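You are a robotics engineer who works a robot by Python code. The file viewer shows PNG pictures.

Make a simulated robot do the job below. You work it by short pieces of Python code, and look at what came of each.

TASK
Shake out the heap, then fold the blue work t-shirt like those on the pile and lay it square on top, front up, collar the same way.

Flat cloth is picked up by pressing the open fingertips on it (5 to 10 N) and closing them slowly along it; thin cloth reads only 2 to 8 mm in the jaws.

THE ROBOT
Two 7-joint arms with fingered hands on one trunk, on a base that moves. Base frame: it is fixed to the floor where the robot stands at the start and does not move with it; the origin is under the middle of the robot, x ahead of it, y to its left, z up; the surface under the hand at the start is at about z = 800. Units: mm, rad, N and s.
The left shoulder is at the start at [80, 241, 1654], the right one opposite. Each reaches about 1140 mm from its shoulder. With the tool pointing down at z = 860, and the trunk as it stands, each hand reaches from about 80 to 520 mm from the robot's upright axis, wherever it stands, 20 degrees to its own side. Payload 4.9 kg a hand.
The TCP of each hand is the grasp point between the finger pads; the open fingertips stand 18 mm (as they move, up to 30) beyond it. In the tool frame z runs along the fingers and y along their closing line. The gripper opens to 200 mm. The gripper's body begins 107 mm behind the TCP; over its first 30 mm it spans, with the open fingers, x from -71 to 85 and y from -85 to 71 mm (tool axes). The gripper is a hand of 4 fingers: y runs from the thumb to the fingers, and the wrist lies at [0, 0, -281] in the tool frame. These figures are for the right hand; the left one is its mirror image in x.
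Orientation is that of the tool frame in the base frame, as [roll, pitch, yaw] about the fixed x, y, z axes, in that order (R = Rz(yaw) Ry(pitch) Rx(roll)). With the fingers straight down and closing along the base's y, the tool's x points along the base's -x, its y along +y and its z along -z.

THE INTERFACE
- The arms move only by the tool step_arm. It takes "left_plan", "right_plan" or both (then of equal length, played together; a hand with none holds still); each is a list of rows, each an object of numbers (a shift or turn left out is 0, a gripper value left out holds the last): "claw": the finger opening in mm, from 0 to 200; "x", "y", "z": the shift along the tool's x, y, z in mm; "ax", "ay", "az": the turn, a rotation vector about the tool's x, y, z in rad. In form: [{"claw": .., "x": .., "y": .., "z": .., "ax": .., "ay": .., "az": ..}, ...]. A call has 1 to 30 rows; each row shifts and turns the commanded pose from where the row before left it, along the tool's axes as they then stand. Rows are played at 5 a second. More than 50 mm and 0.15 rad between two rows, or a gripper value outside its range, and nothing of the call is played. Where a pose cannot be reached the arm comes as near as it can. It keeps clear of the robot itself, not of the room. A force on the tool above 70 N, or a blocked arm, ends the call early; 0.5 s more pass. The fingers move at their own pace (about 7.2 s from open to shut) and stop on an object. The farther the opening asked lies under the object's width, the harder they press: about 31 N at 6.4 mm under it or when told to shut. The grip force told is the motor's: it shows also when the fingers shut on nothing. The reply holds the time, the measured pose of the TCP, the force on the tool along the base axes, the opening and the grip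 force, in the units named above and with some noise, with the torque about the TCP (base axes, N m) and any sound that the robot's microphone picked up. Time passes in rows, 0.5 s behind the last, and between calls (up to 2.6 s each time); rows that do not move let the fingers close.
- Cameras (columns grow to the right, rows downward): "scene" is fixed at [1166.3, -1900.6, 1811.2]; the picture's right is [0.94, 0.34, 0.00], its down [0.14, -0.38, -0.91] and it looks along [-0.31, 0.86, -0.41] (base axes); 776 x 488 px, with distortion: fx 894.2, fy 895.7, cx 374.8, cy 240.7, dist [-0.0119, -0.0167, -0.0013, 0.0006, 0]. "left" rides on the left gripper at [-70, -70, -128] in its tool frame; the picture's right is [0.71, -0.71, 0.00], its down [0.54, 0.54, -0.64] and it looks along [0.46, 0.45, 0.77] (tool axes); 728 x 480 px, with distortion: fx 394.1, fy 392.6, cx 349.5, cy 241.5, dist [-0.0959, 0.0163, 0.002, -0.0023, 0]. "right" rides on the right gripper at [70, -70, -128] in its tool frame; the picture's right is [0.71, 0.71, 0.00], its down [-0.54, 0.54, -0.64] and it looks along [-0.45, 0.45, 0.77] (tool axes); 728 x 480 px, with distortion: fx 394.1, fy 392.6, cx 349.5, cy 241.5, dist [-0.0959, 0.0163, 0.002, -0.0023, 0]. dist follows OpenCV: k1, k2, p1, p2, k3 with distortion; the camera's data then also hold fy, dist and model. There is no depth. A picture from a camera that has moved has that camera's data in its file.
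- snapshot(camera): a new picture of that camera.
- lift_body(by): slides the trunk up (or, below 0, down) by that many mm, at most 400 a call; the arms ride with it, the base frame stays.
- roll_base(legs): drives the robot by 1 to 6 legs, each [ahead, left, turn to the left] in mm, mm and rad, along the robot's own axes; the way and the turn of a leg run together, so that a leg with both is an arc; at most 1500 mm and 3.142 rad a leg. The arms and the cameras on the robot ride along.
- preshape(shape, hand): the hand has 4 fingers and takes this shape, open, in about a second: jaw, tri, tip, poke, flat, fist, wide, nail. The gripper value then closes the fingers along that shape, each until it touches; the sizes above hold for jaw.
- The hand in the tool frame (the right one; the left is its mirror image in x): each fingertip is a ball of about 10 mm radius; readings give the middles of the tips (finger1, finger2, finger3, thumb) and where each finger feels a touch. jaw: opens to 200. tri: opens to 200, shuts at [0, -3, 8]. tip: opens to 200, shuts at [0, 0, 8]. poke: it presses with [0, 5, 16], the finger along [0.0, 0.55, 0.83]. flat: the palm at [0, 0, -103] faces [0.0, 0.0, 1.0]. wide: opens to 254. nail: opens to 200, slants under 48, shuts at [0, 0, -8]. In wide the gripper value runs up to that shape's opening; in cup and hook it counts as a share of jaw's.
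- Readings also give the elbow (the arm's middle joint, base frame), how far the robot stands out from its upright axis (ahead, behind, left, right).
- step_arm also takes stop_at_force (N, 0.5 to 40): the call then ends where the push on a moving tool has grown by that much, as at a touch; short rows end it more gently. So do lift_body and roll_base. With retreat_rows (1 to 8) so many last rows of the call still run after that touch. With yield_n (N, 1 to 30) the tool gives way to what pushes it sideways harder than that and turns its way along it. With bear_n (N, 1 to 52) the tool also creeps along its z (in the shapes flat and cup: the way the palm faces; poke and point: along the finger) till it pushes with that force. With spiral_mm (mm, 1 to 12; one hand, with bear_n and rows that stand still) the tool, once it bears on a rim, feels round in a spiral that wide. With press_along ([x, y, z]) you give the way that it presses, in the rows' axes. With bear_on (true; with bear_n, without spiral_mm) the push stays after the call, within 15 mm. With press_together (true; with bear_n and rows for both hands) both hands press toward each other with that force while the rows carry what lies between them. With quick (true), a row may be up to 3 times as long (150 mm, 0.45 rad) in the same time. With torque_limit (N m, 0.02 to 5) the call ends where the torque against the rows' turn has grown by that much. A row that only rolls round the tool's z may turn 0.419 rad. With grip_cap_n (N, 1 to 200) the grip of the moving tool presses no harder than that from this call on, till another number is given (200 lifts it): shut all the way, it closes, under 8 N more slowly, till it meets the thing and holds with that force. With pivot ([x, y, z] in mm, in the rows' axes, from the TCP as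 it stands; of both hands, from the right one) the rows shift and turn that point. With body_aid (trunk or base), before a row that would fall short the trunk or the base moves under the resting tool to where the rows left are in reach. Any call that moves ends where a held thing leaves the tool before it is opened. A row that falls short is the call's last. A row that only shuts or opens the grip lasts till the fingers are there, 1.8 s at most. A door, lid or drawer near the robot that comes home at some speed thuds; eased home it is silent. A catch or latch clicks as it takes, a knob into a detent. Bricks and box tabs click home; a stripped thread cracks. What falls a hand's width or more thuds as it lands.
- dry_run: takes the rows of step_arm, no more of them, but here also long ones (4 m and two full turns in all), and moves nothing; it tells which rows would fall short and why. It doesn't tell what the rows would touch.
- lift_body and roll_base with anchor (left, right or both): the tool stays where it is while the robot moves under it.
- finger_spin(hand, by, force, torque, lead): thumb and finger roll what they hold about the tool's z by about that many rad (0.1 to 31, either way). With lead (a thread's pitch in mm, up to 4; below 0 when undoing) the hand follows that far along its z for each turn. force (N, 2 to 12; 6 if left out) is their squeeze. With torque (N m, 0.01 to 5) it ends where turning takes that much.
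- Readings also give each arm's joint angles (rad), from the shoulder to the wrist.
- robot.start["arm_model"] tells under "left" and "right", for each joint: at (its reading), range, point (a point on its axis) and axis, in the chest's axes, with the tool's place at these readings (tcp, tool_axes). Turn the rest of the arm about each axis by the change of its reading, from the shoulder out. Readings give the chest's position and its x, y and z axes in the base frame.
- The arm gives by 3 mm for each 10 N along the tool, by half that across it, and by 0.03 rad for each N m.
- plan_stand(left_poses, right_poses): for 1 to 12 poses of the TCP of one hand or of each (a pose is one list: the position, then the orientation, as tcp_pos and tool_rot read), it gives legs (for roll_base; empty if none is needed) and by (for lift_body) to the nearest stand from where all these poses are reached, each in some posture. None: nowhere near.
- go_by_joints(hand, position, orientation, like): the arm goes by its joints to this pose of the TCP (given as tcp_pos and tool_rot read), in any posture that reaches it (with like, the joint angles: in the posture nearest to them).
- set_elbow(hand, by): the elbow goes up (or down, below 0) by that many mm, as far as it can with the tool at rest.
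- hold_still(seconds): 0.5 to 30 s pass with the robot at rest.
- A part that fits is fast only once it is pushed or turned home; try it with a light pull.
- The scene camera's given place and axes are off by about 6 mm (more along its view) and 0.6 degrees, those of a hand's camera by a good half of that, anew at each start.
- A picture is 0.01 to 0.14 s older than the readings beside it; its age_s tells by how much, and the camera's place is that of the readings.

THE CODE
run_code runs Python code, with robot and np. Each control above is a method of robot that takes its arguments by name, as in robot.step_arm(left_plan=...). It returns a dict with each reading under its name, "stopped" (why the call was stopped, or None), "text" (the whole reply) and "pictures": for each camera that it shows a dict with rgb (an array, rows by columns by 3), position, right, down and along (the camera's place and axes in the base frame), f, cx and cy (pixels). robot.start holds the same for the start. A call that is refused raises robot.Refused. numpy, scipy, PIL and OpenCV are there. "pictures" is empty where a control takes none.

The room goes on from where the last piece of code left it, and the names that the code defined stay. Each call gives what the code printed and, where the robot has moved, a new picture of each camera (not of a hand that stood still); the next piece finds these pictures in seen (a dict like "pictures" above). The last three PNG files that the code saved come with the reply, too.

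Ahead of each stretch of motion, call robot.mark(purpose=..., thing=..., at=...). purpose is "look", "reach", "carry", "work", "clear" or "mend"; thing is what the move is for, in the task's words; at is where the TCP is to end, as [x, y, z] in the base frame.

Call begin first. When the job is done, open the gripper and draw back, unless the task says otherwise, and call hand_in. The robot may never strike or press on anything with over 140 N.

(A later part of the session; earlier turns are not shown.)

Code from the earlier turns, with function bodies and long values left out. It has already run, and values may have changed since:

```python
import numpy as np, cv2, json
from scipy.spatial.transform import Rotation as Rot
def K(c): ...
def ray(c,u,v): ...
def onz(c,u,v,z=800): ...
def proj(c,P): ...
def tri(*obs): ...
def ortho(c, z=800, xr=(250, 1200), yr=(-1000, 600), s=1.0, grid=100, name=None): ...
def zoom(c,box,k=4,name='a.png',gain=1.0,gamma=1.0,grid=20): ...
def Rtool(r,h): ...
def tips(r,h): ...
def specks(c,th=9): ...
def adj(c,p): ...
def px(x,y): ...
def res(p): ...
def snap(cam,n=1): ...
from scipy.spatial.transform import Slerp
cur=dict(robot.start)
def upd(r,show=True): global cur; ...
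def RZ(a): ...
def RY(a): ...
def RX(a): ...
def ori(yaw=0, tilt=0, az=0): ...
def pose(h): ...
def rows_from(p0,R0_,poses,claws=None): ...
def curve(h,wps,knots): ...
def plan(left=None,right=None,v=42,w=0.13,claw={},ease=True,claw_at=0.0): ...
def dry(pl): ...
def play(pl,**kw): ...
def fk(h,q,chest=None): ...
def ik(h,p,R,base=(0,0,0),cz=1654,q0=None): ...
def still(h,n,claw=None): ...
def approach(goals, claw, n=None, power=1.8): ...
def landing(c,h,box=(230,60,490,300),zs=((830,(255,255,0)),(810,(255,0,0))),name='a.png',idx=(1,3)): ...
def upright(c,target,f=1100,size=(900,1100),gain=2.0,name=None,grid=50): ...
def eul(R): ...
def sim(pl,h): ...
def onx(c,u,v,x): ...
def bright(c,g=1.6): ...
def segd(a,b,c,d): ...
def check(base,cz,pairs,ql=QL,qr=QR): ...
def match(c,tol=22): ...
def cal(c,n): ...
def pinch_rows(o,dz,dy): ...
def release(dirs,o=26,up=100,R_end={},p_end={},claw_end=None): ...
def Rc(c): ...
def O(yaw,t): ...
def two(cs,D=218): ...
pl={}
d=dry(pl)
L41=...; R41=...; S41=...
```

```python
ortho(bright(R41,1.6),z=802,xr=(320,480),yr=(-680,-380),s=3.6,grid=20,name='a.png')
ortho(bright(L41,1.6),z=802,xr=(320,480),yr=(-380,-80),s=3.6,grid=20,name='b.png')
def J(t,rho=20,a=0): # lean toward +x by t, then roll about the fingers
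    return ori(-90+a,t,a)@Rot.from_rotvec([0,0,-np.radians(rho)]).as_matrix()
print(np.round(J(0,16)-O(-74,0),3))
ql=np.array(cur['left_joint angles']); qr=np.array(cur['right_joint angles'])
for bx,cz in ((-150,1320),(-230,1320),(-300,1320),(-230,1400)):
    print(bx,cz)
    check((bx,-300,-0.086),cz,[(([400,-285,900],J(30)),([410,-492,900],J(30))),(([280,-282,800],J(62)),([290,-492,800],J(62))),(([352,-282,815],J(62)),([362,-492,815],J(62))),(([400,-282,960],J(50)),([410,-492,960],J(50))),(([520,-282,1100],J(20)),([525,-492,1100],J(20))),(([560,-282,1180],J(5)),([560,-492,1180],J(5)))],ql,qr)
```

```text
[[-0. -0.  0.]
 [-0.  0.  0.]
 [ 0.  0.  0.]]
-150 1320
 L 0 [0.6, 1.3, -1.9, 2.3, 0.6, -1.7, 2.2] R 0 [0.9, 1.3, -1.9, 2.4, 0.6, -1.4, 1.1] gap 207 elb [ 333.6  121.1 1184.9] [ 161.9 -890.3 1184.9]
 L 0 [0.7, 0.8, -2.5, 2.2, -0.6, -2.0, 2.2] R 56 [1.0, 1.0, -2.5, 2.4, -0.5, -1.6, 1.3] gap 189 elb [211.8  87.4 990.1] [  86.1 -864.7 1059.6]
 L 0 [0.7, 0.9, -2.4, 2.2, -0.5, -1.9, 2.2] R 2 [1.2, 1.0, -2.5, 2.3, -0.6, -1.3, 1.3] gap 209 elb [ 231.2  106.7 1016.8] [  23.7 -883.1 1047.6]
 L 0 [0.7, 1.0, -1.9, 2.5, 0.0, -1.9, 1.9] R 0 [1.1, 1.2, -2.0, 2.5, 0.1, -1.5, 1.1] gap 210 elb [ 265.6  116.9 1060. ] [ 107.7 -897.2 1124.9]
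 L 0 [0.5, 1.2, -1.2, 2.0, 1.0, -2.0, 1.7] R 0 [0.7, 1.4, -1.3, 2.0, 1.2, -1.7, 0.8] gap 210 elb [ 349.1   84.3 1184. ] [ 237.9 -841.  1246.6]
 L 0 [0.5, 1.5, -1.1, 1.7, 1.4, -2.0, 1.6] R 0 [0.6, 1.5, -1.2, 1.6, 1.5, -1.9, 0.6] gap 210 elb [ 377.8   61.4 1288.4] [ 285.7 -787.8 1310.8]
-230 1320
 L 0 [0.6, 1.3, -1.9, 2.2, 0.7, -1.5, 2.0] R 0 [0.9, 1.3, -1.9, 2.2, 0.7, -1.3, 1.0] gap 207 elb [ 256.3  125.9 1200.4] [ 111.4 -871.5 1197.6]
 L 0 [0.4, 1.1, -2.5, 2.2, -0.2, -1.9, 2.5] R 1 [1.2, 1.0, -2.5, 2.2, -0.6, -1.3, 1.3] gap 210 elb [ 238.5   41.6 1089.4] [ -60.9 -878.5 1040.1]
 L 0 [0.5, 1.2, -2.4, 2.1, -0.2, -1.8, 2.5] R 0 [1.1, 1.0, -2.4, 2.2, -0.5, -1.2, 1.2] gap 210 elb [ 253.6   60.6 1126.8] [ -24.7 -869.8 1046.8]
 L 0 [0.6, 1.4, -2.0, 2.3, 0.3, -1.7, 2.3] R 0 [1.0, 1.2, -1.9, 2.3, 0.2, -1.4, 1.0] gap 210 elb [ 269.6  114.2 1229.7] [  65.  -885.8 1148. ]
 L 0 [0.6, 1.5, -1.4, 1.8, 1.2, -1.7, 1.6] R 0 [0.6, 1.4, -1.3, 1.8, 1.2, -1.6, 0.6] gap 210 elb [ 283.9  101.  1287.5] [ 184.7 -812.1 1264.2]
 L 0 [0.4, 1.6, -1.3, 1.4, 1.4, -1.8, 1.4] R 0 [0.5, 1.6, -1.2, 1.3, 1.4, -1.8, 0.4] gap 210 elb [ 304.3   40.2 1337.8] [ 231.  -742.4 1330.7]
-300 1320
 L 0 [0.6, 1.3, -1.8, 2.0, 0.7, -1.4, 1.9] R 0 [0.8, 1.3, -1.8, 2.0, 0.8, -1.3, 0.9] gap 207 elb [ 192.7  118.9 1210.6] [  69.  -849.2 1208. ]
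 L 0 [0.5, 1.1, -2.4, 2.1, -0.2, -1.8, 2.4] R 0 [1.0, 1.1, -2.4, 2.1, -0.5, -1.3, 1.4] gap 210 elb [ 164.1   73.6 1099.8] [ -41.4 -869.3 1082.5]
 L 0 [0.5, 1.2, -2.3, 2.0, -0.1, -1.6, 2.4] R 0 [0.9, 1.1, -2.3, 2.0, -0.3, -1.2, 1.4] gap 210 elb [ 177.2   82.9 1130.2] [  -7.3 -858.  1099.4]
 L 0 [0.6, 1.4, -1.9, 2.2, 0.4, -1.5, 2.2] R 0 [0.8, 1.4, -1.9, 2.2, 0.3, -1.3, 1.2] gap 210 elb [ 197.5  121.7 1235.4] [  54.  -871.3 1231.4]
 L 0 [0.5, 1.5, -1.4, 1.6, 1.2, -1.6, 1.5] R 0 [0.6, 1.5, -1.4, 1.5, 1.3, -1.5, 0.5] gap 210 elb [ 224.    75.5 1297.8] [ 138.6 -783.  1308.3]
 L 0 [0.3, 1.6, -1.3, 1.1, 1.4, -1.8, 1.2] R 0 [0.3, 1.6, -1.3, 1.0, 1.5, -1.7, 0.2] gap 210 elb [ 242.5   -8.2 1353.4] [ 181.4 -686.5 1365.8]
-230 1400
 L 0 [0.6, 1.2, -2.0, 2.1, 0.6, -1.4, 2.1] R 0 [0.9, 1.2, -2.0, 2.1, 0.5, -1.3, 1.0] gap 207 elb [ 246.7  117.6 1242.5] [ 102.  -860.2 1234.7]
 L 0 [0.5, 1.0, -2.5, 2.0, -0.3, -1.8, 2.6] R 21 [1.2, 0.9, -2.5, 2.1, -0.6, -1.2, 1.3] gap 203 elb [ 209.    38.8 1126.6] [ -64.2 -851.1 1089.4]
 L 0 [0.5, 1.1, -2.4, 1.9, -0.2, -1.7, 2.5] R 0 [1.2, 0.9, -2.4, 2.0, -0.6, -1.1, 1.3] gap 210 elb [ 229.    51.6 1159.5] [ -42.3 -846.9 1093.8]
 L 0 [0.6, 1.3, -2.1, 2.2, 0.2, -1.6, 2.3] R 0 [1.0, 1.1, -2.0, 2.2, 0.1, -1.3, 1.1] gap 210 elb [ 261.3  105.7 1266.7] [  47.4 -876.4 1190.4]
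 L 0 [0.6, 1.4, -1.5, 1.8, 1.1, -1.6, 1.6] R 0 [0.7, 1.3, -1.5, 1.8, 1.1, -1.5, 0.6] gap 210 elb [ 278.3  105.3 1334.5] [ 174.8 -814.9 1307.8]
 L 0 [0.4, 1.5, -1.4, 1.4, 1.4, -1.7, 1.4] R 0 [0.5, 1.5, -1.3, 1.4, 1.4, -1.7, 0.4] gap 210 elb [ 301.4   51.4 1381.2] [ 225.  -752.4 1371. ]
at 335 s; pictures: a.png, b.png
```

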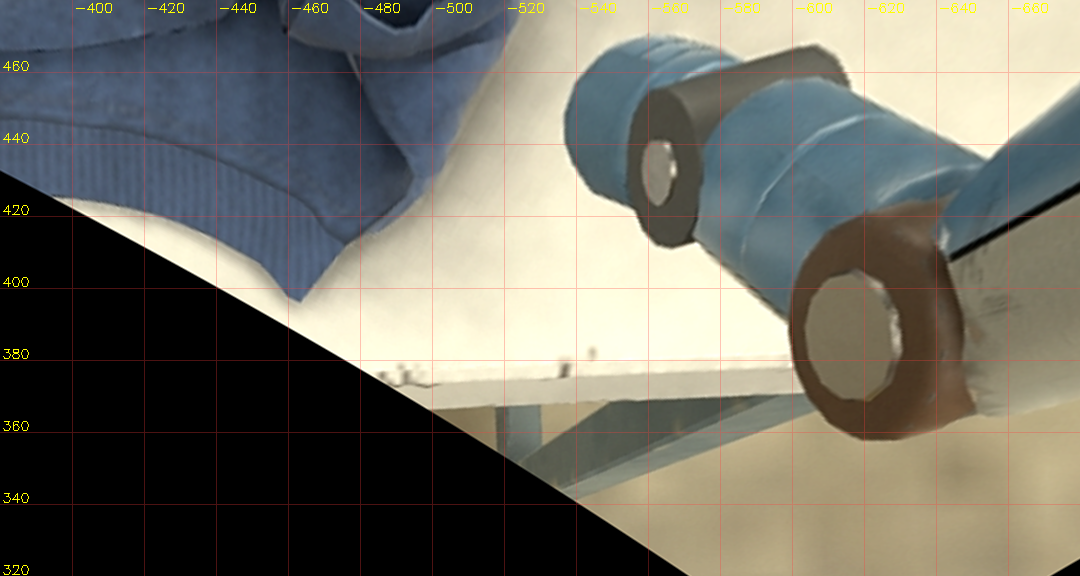

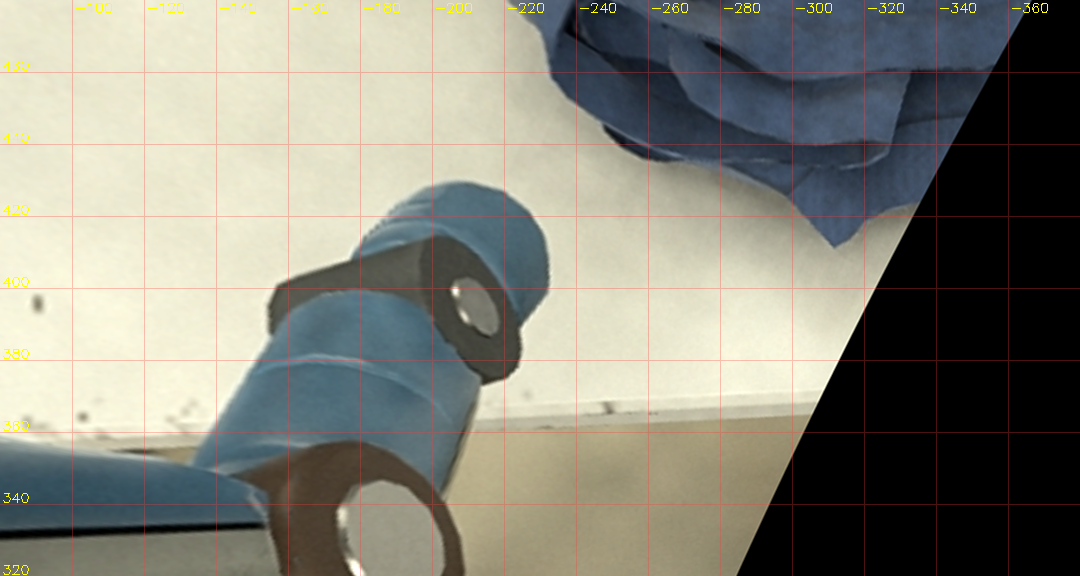

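```python
robot.mark(purpose='reach',thing='folded blue t-shirt (to slide it to the table edge)',at=[600,-390,835])
pl=plan(left=[([520,-283,912],O(-72,4)),([598,-290,868],O(-70,0))],right=[([525,-498,912],O(-72,4)),([602,-492,868],O(-70,0))],claw={'left':60,'right':60},v=34); d=dry(pl)
if 'every row is in reach' in d['text']:
    r=play(pl)
    rows=[dict(z=10,claw=60),dict(z=8,claw=60)]+[dict(claw=60)]*6
    r=upd(robot.step_arm(left_plan=rows,right_plan=rows,bear_n=4))
    S42=snap('scene',3)
    if not r['stopped']:
        robot.mark(purpose='carry',thing='folded blue t-shirt (slide its collar end over the table edge)',at=[497,-382,835])
        r=upd(robot.roll_base(legs=[[-50,0,0]]))
    S43=snap('scene',3); zoom(S42,(225,280,485,440),5.2,'a.png',gain=2.3); zoom(S43,(225,280,485,440),5.2,'b.png',gain=2.3)
```

```text
8 rows: every row is in reach
left fingertips at the last pose, as now bent (base frame): [[647.0, -425.0, 878.0], [626.0, -279.0, 859.0], [548.0, -153.0, 880.0], [570.0, -300.0, 860.0]]
right fingertips at the last pose, as now bent (base frame): [[552.0, -355.0, 880.0], [629.0, -483.0, 859.0], [651.0, -630.0, 880.0], [574.0, -503.0, 859.0]]
t 336.6 stopped: None base [-47.8, -309.4, -0.086] chest z 1318.1
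  left [597.3, -289.6, 867.7] [-3.14, -0.002, 1.922] F [1.2, -2.8, -0.7] open 60.8 grip 0.1 q [0.593, 1.262, -1.676, 1.789, 1.244, -1.538, 1.649]
  right [601.1, -492.9, 867.3] [-3.136, 0.002, 1.918] F [-1.1, -0.7, -0.1] open 59.8 grip 0.0 q [0.681, 1.325, -1.724, 1.768, 1.295, -1.477, 0.691]
t 338.5 stopped: None base [-47.8, -309.4, -0.086] chest z 1318.1
  left [597.5, -289.3, 837.6] [3.142, 0.0, 1.922] F [3.5, -3.1, 0.5] open 60.8 grip 0.0 q [0.593, 1.223, -1.705, 1.759, 1.199, -1.51, 1.634]
  right [600.8, -492.8, 845.2] [-3.138, 0.002, 1.916] F [0.5, 0.9, 1.1] open 59.8 grip 0.1 q [0.681, 1.295, -1.745, 1.749, 1.262, -1.457, 0.682]
t 340.1 stopped: None base [-96.8, -302.8, -0.085] chest z 1318.1
  left [546.8, -285.1, 837.9] [3.14, 0.0, 1.922] F [2.6, -1.1, -3.1] open 59.0 grip 0.1 q [0.593, 1.223, -1.705, 1.759, 1.199, -1.51, 1.634]
  right [550.5, -488.8, 845.7] [-3.14, 0.003, 1.918] F [0.2, 0.4, -0.7] open 60.0 grip 0.1 q [0.679, 1.295, -1.744, 1.747, 1.262, -1.457, 0.682]
at 340 s; pictures: scene, right, left, a.png, b.png
```

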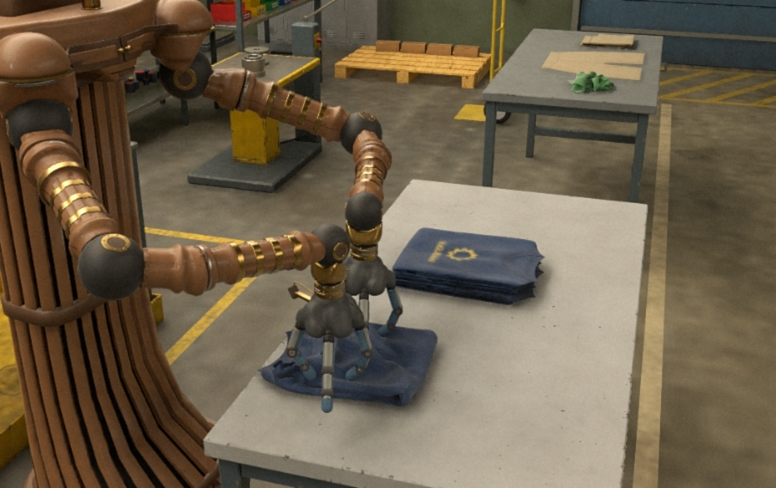

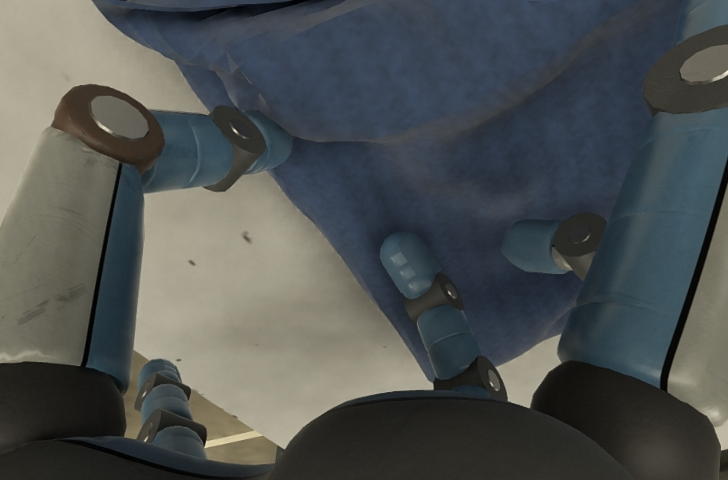

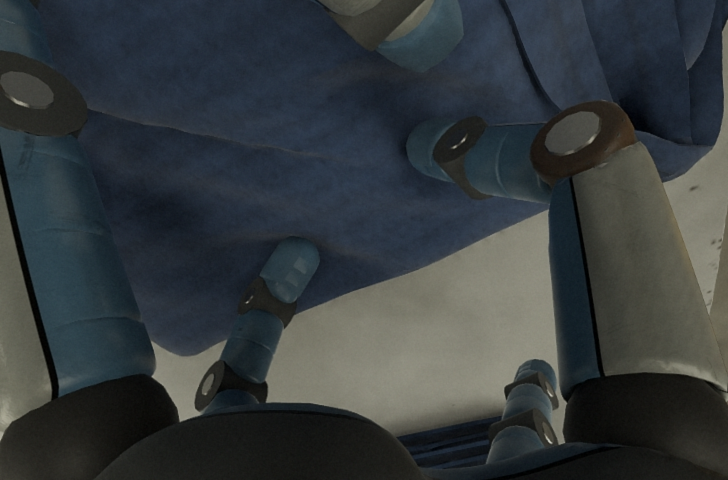

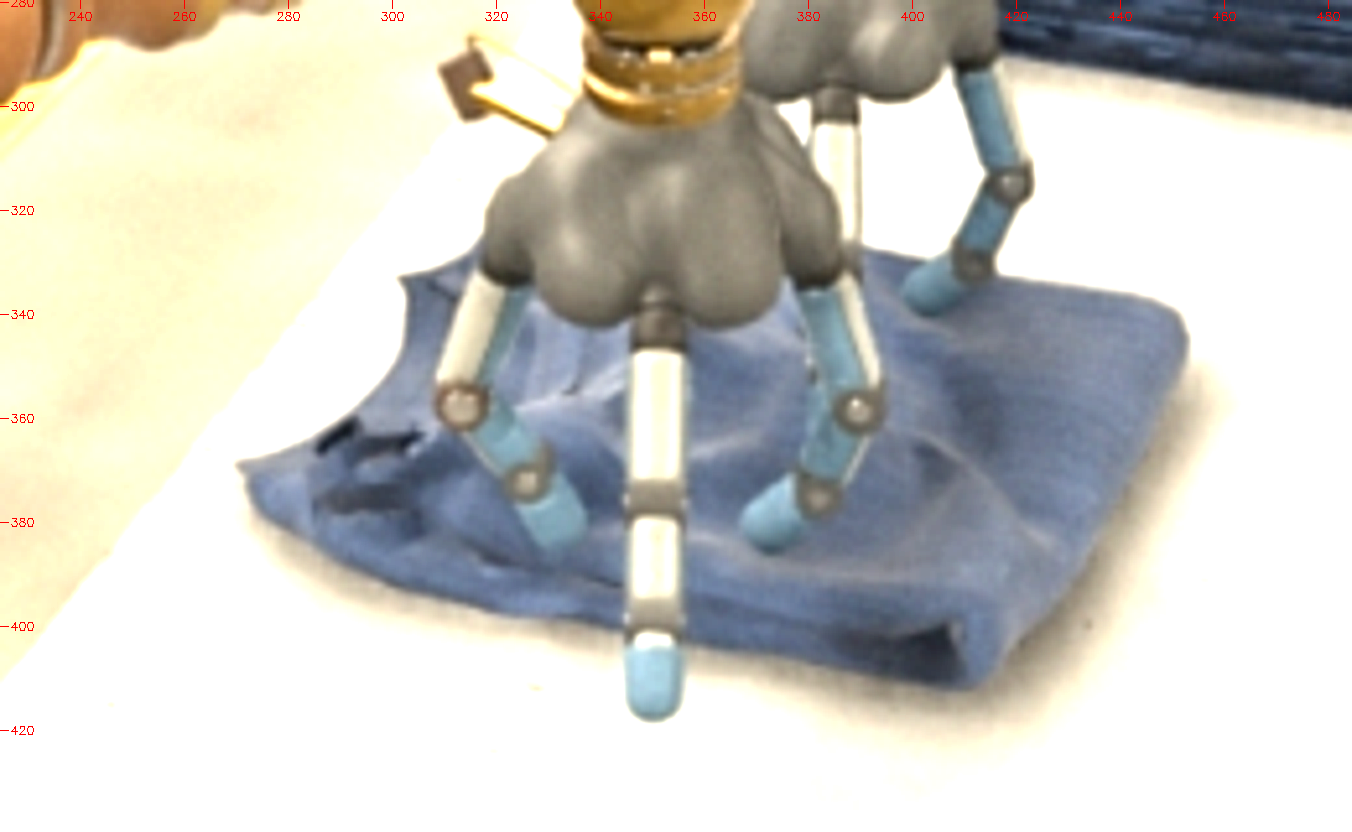

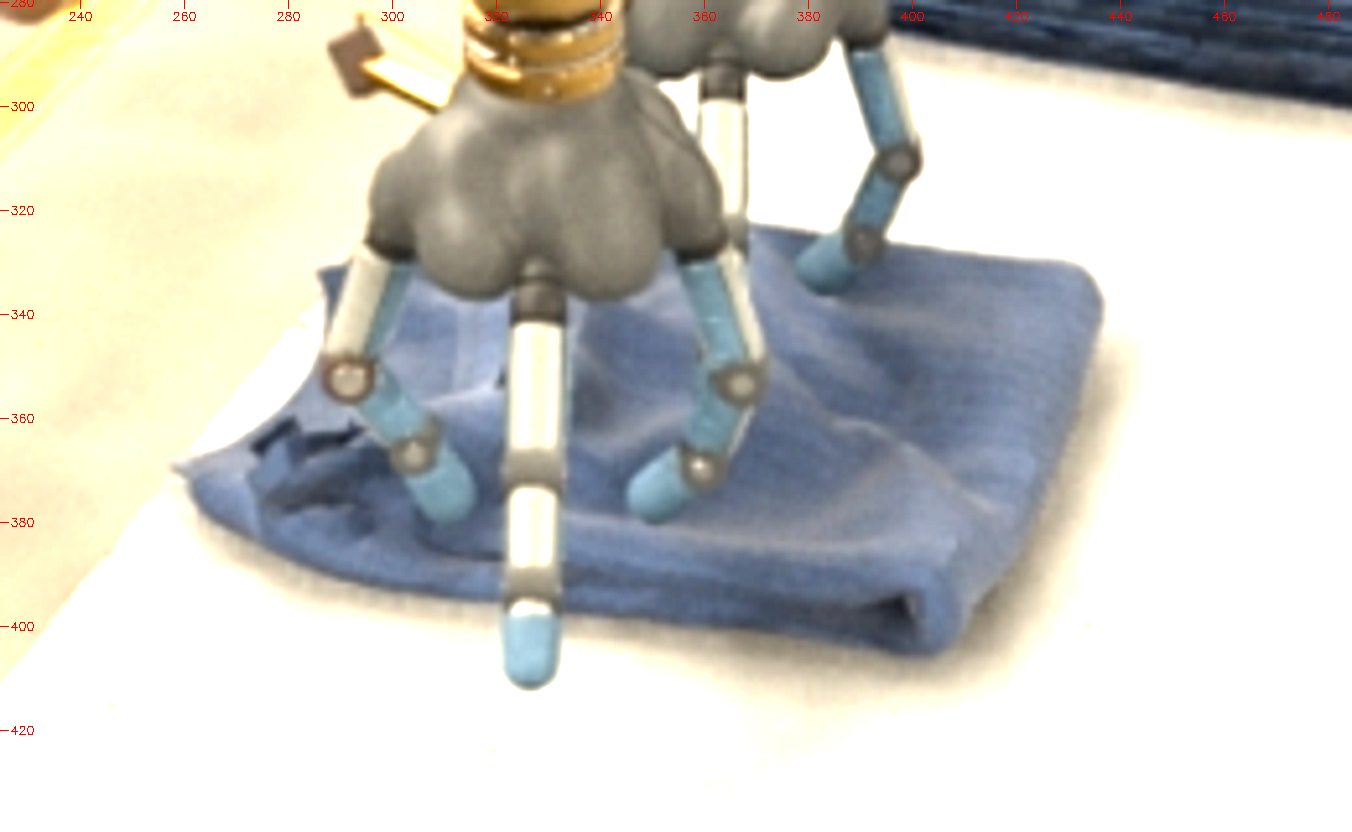

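```python
for nm,c,pts in (('before',S42,[(301.5,333.5),(270.5,369.5),(452,347),(410,411.5)]),('now',S43,[(285.5,332),(257.5,370),(436,339),(403,405.5)])):
    print(nm,[np.round(onz(c,u,v,z)).tolist() for (u,v),z in zip(pts,(806,806,822,805))])
ortho(bright(S43,1.8),z=808,xr=(300,800),yr=(-620,-160),s=2,grid=50,name='a.png');
```

```text
before [[404.0, -305.0, 806.0], [405.0, -466.0, 806.0], [746.0, -272.0, 822.0], [727.0, -509.0, 805.0]]
now [[367.0, -311.0, 806.0], [381.0, -477.0, 806.0], [704.0, -251.0, 822.0], [708.0, -494.0, 805.0]]
at 340 s; pictures: a.png
```

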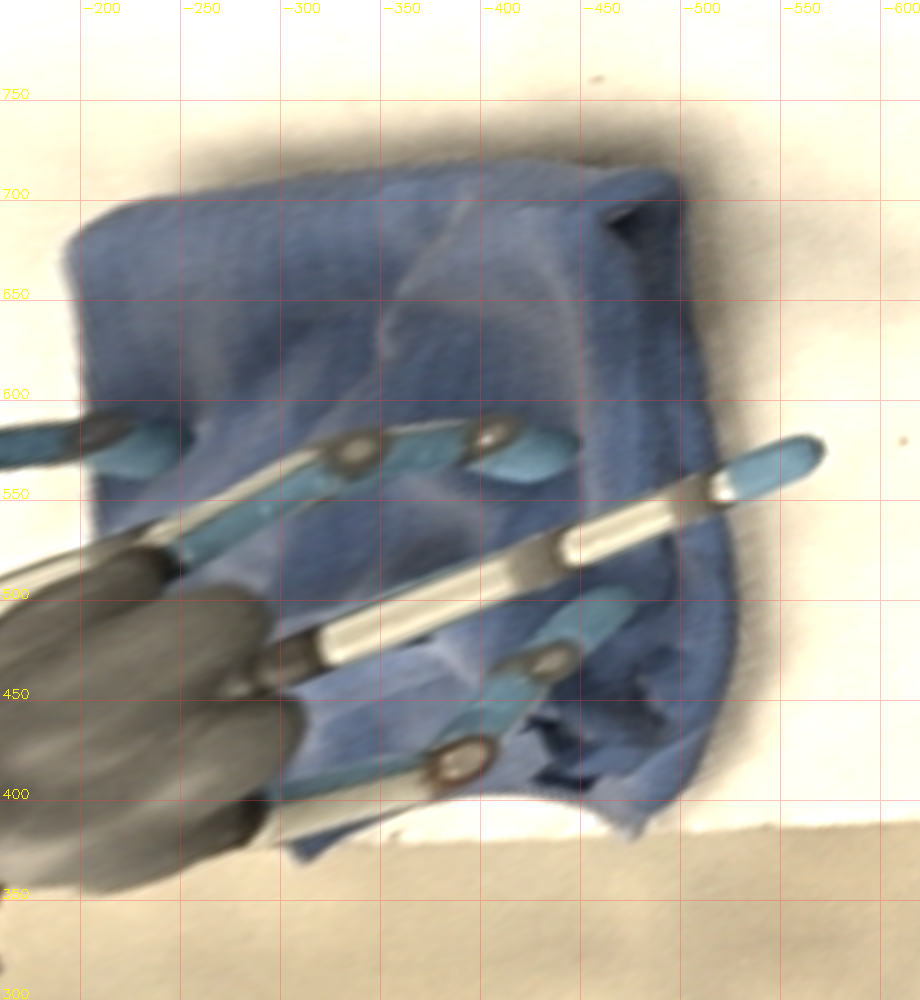

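```python
pl={}
for h,dz,dx in (('left',-7,-2),('right',-13,-15)):
    p,R=pose(h)
    pl[h+'_plan']=rows_from(p,R,[(p+[0,0,dz*0.6],R),(p+[0,0,dz],R),(p+[dx*0.5,0,dz],R),(p+[dx,0,dz],R)],[None]*4)
r=play(pl)
if not r['stopped']:
    r=upd(robot.roll_base(legs=[[-60,-4,0]]))
S44=snap('scene',3); zoom(S44,(205,280,465,440),5.2,'b.png',gain=2.3)
ortho(bright(S44,1.8),z=808,xr=(260,760),yr=(-620,-160),s=2,grid=50,name='a.png');
```

```text
t 341.6 stopped: None base [-96.5, -302.8, -0.085] chest z 1318.1
  left [545.9, -285.3, 831.2] [3.14, 0.0, 1.922] F [4.4, -2.1, -0.2] open 62.2 grip 0.9 q [0.595, 1.215, -1.712, 1.758, 1.189, -1.504, 1.635]
  right [536.0, -488.8, 832.8] [-3.14, 0.003, 1.916] F [2.0, 0.7, 0.8] open 59.0 grip 0.1 q [0.702, 1.272, -1.765, 1.784, 1.23, -1.454, 0.703]
t 343.4 stopped: None base [-155.8, -303.2, -0.081] chest z 1318.2
  left [485.5, -284.8, 831.0] [-3.142, 0.0, 1.922] F [3.5, -1.8, 1.2] open 51.2 grip 0.7 q [0.595, 1.215, -1.712, 1.756, 1.189, -1.504, 1.634]
  right [475.5, -488.5, 832.8] [-3.138, 0.002, 1.916] F [0.4, 0.9, -0.1] open 59.8 grip 0.1 q [0.7, 1.272, -1.765, 1.782, 1.232, -1.454, 0.702]
at 344 s; pictures: scene, right, left, b.png, a.png
```

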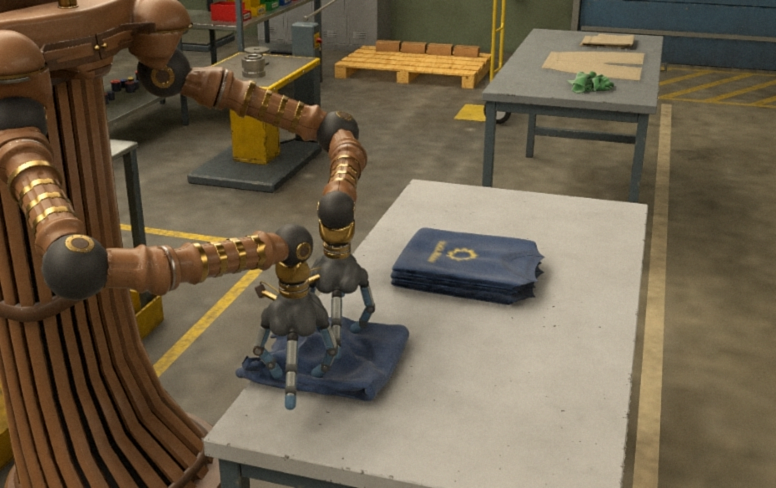

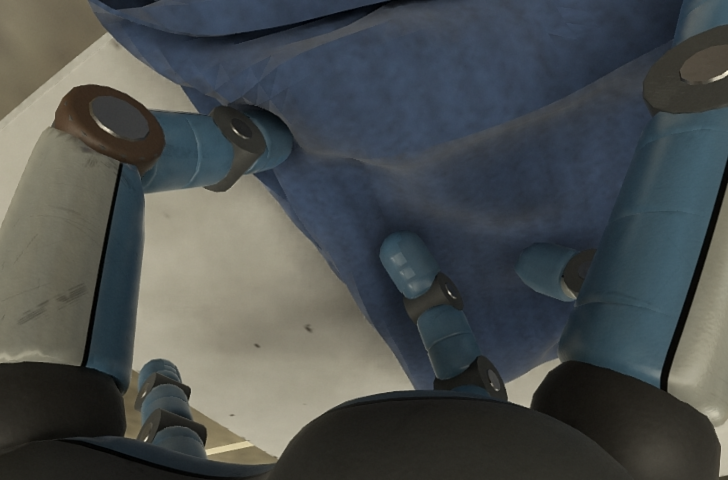

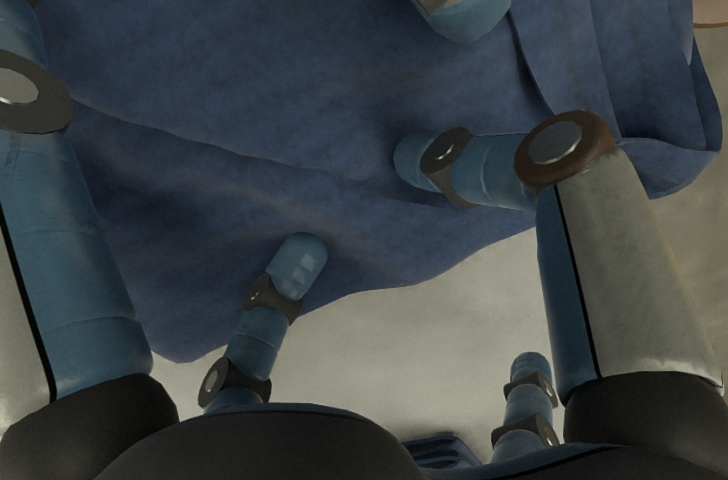

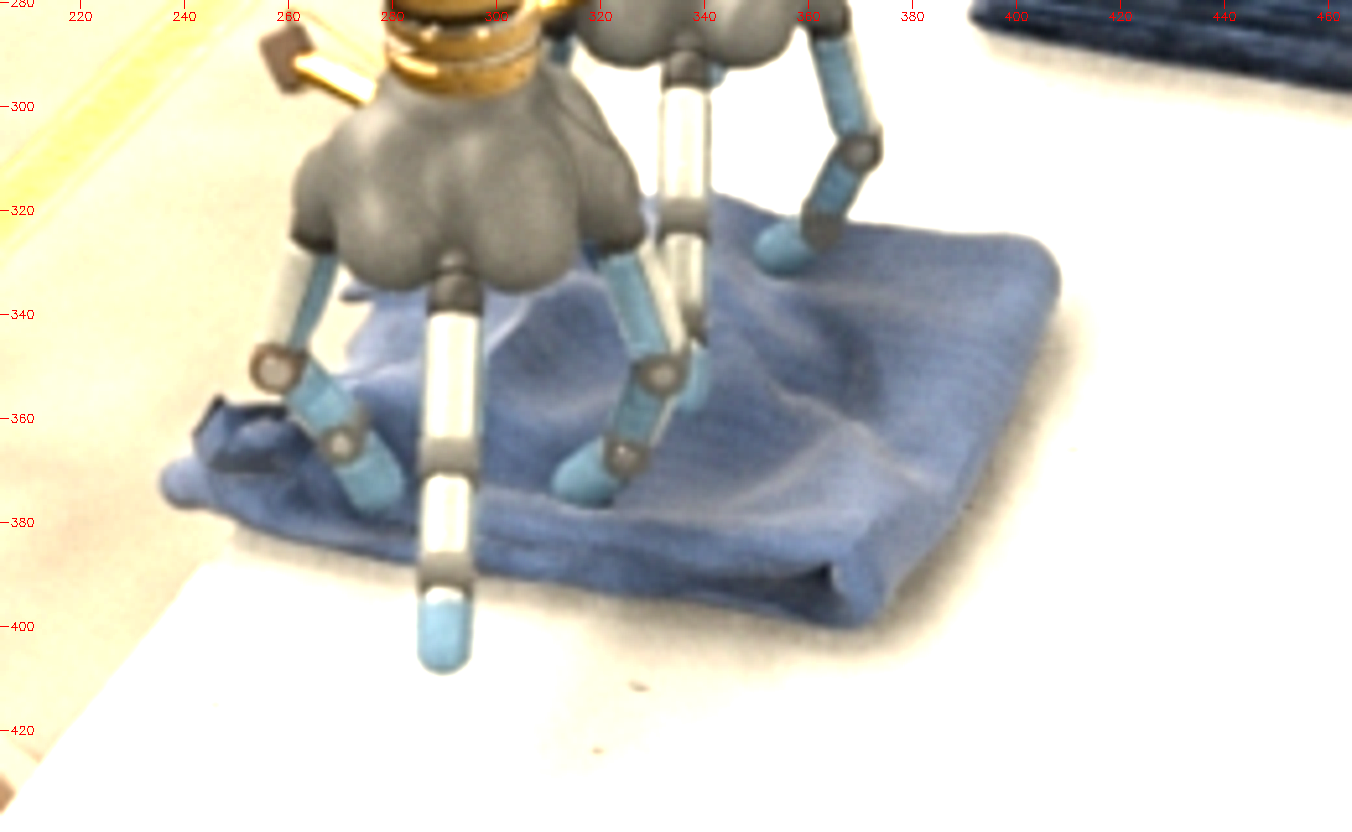

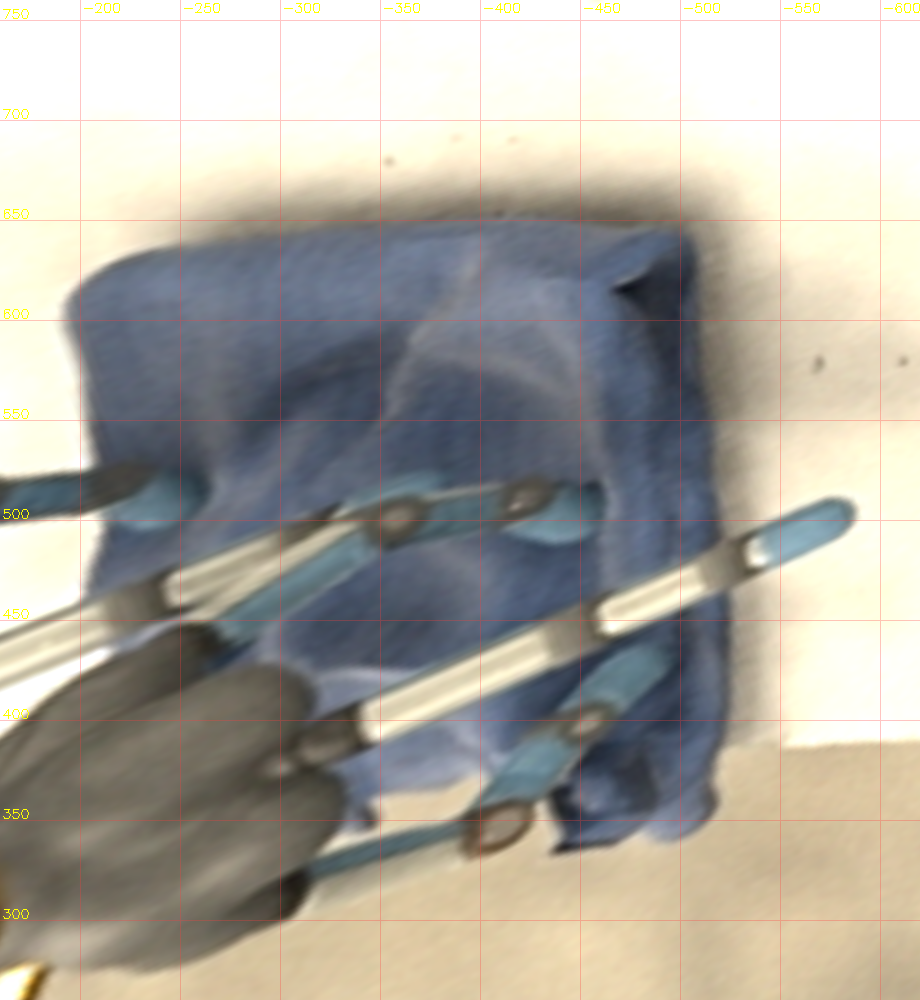

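```python
robot.mark(purpose='reach',thing='folded blue t-shirt (collar end at the table edge)',at=[350,-387,815])
r=play(plan(left=[([485,-285,858],None),([470,-285,905],J(10))],right=[([475,-489,860],None),([468,-492,905],J(10))],claw={'left':90,'right':90},v=26,claw_at=0.5))
r=upd(robot.roll_base(legs=[[-125,-10,0]]))
pl=plan(left=[([290,-285,890],J(32)),([255,-285,830],J(55))],right=[([292,-492,890],J(32)),([260,-492,830],J(55))],claw={'left':90,'right':90},v=30); d=dry(pl)
S45=snap('scene',3); zoom(S45,(205,280,465,440),5.2,'b.png',gain=2.3)
print(onz(S45,237,372,800))
```

```text
t 345.0 stopped: None base [-155.6, -303.2, -0.081] chest z 1318.3
  left [470.6, -284.8, 904.4] [2.981, 0.061, 1.918] F [5.1, -2.1, 1.3] open 88.5 grip 0.1 q [0.641, 1.292, -1.684, 1.995, 1.096, -1.559, 1.803]
  right [468.8, -492.1, 905.0] [2.978, 0.059, 1.915] F [1.0, 1.1, -1.9] open 90.0 grip 0.1 q [0.785, 1.344, -1.724, 2.011, 1.134, -1.463, 0.833]
t 346.9 stopped: None base [-280.7, -298.0, -0.079] chest z 1318.3
  left [342.7, -284.4, 905.2] [2.974, 0.061, 1.916] F [2.8, -2.4, 0.7] open 88.5 grip 0.1 q [0.637, 1.293, -1.686, 1.998, 1.089, -1.562, 1.808]
  right [340.9, -491.4, 905.1] [2.978, 0.059, 1.915] F [0.4, 0.8, -0.6] open 90.0 grip 0.0 q [0.784, 1.344, -1.724, 2.011, 1.136, -1.463, 0.831]
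8 rows: every row is in reach
left fingertips at the last pose, as now bent (base frame): [[274.0, -422.0, 878.0], [291.0, -267.0, 867.0], [216.0, -148.0, 796.0], [233.0, -304.0, 783.0]]
right fingertips at the last pose, as now bent (base frame): [[222.0, -355.0, 796.0], [297.0, -473.0, 868.0], [279.0, -629.0, 878.0], [238.0, -511.0, 783.0]]
[ 338.9 -490.5  800. ]
at 347 s; pictures: scene, right, left, b.png
```

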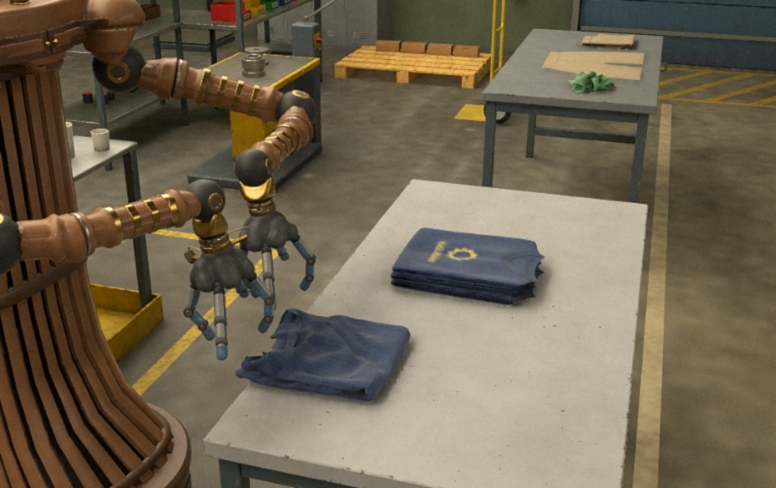

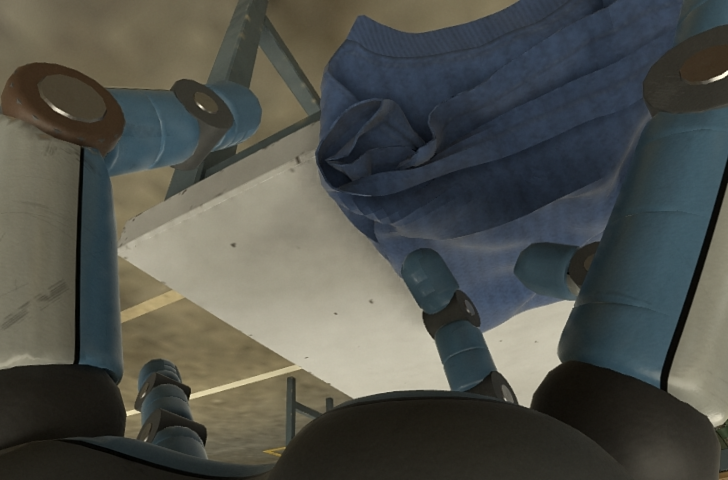

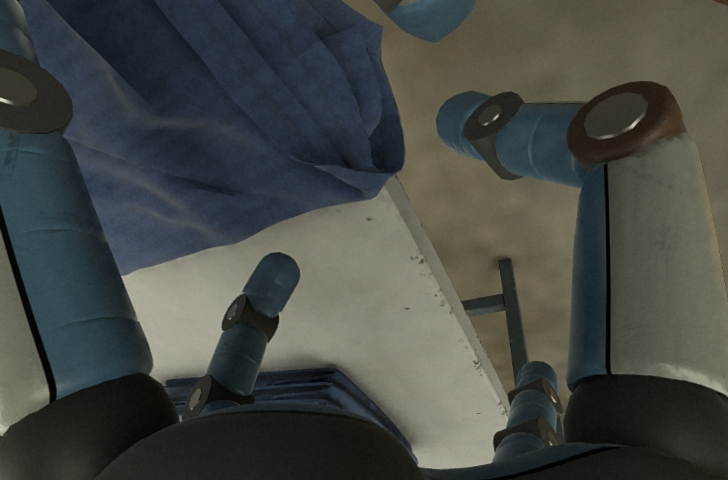

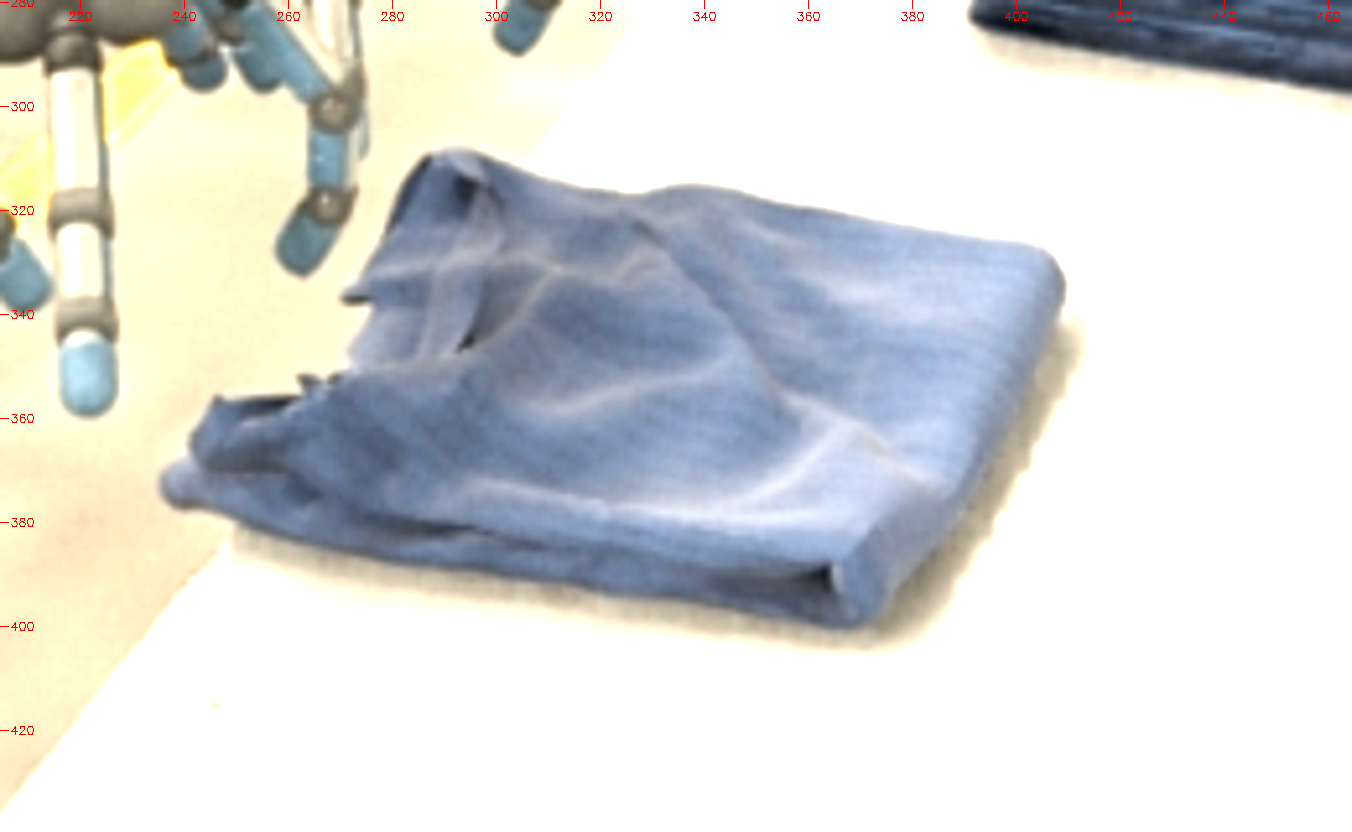

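```python
R45=snap('right',3); L45=snap('left',3)
pl=plan(left=[([285,-283,885],J(34)),([252,-280,815],J(58))],right=[([288,-492,885],J(34)),([258,-490,815],J(58))],claw={'left':90,'right':90},v=30); d=dry(pl)
if 'every row is in reach' in d['text']:
    r=play(pl)
    R46=snap('right',3); L46=snap('left',3); S46=snap('scene',3)
    zoom(R46,(0,0,728,480),1.9,'a.png',gain=2.6); zoom(L46,(0,0,728,480),1.9,'c.png',gain=2.6); zoom(S46,(120,270,380,430),5.2,'b.png',gain=2.3)
```

```text
9 rows: every row is in reach
left fingertips at the last pose, as now bent (base frame): [[268.0, -418.0, 864.0], [286.0, -262.0, 853.0], [215.0, -143.0, 779.0], [233.0, -299.0, 767.0]]
right fingertips at the last pose, as now bent (base frame): [[221.0, -353.0, 779.0], [293.0, -471.0, 854.0], [274.0, -627.0, 864.0], [238.0, -509.0, 767.0]]
t 349.1 stopped: None base [-280.5, -298.1, -0.079] chest z 1317.6
  left [252.1, -280.6, 815.4] [2.157, 0.295, 1.765] F [5.9, -0.1, 0.8] open 88.5 grip 0.1 q [0.545, 1.114, -2.365, 2.227, -0.182, -1.847, 2.405]
  right [257.7, -490.4, 815.2] [2.157, 0.293, 1.759] F [0.1, -0.5, -0.2] open 90.2 grip 0.2 q [1.056, 1.086, -2.443, 2.293, -0.417, -1.396, 1.353]
at 349 s; pictures: scene, right, left, a.png, c.png, b.png
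```

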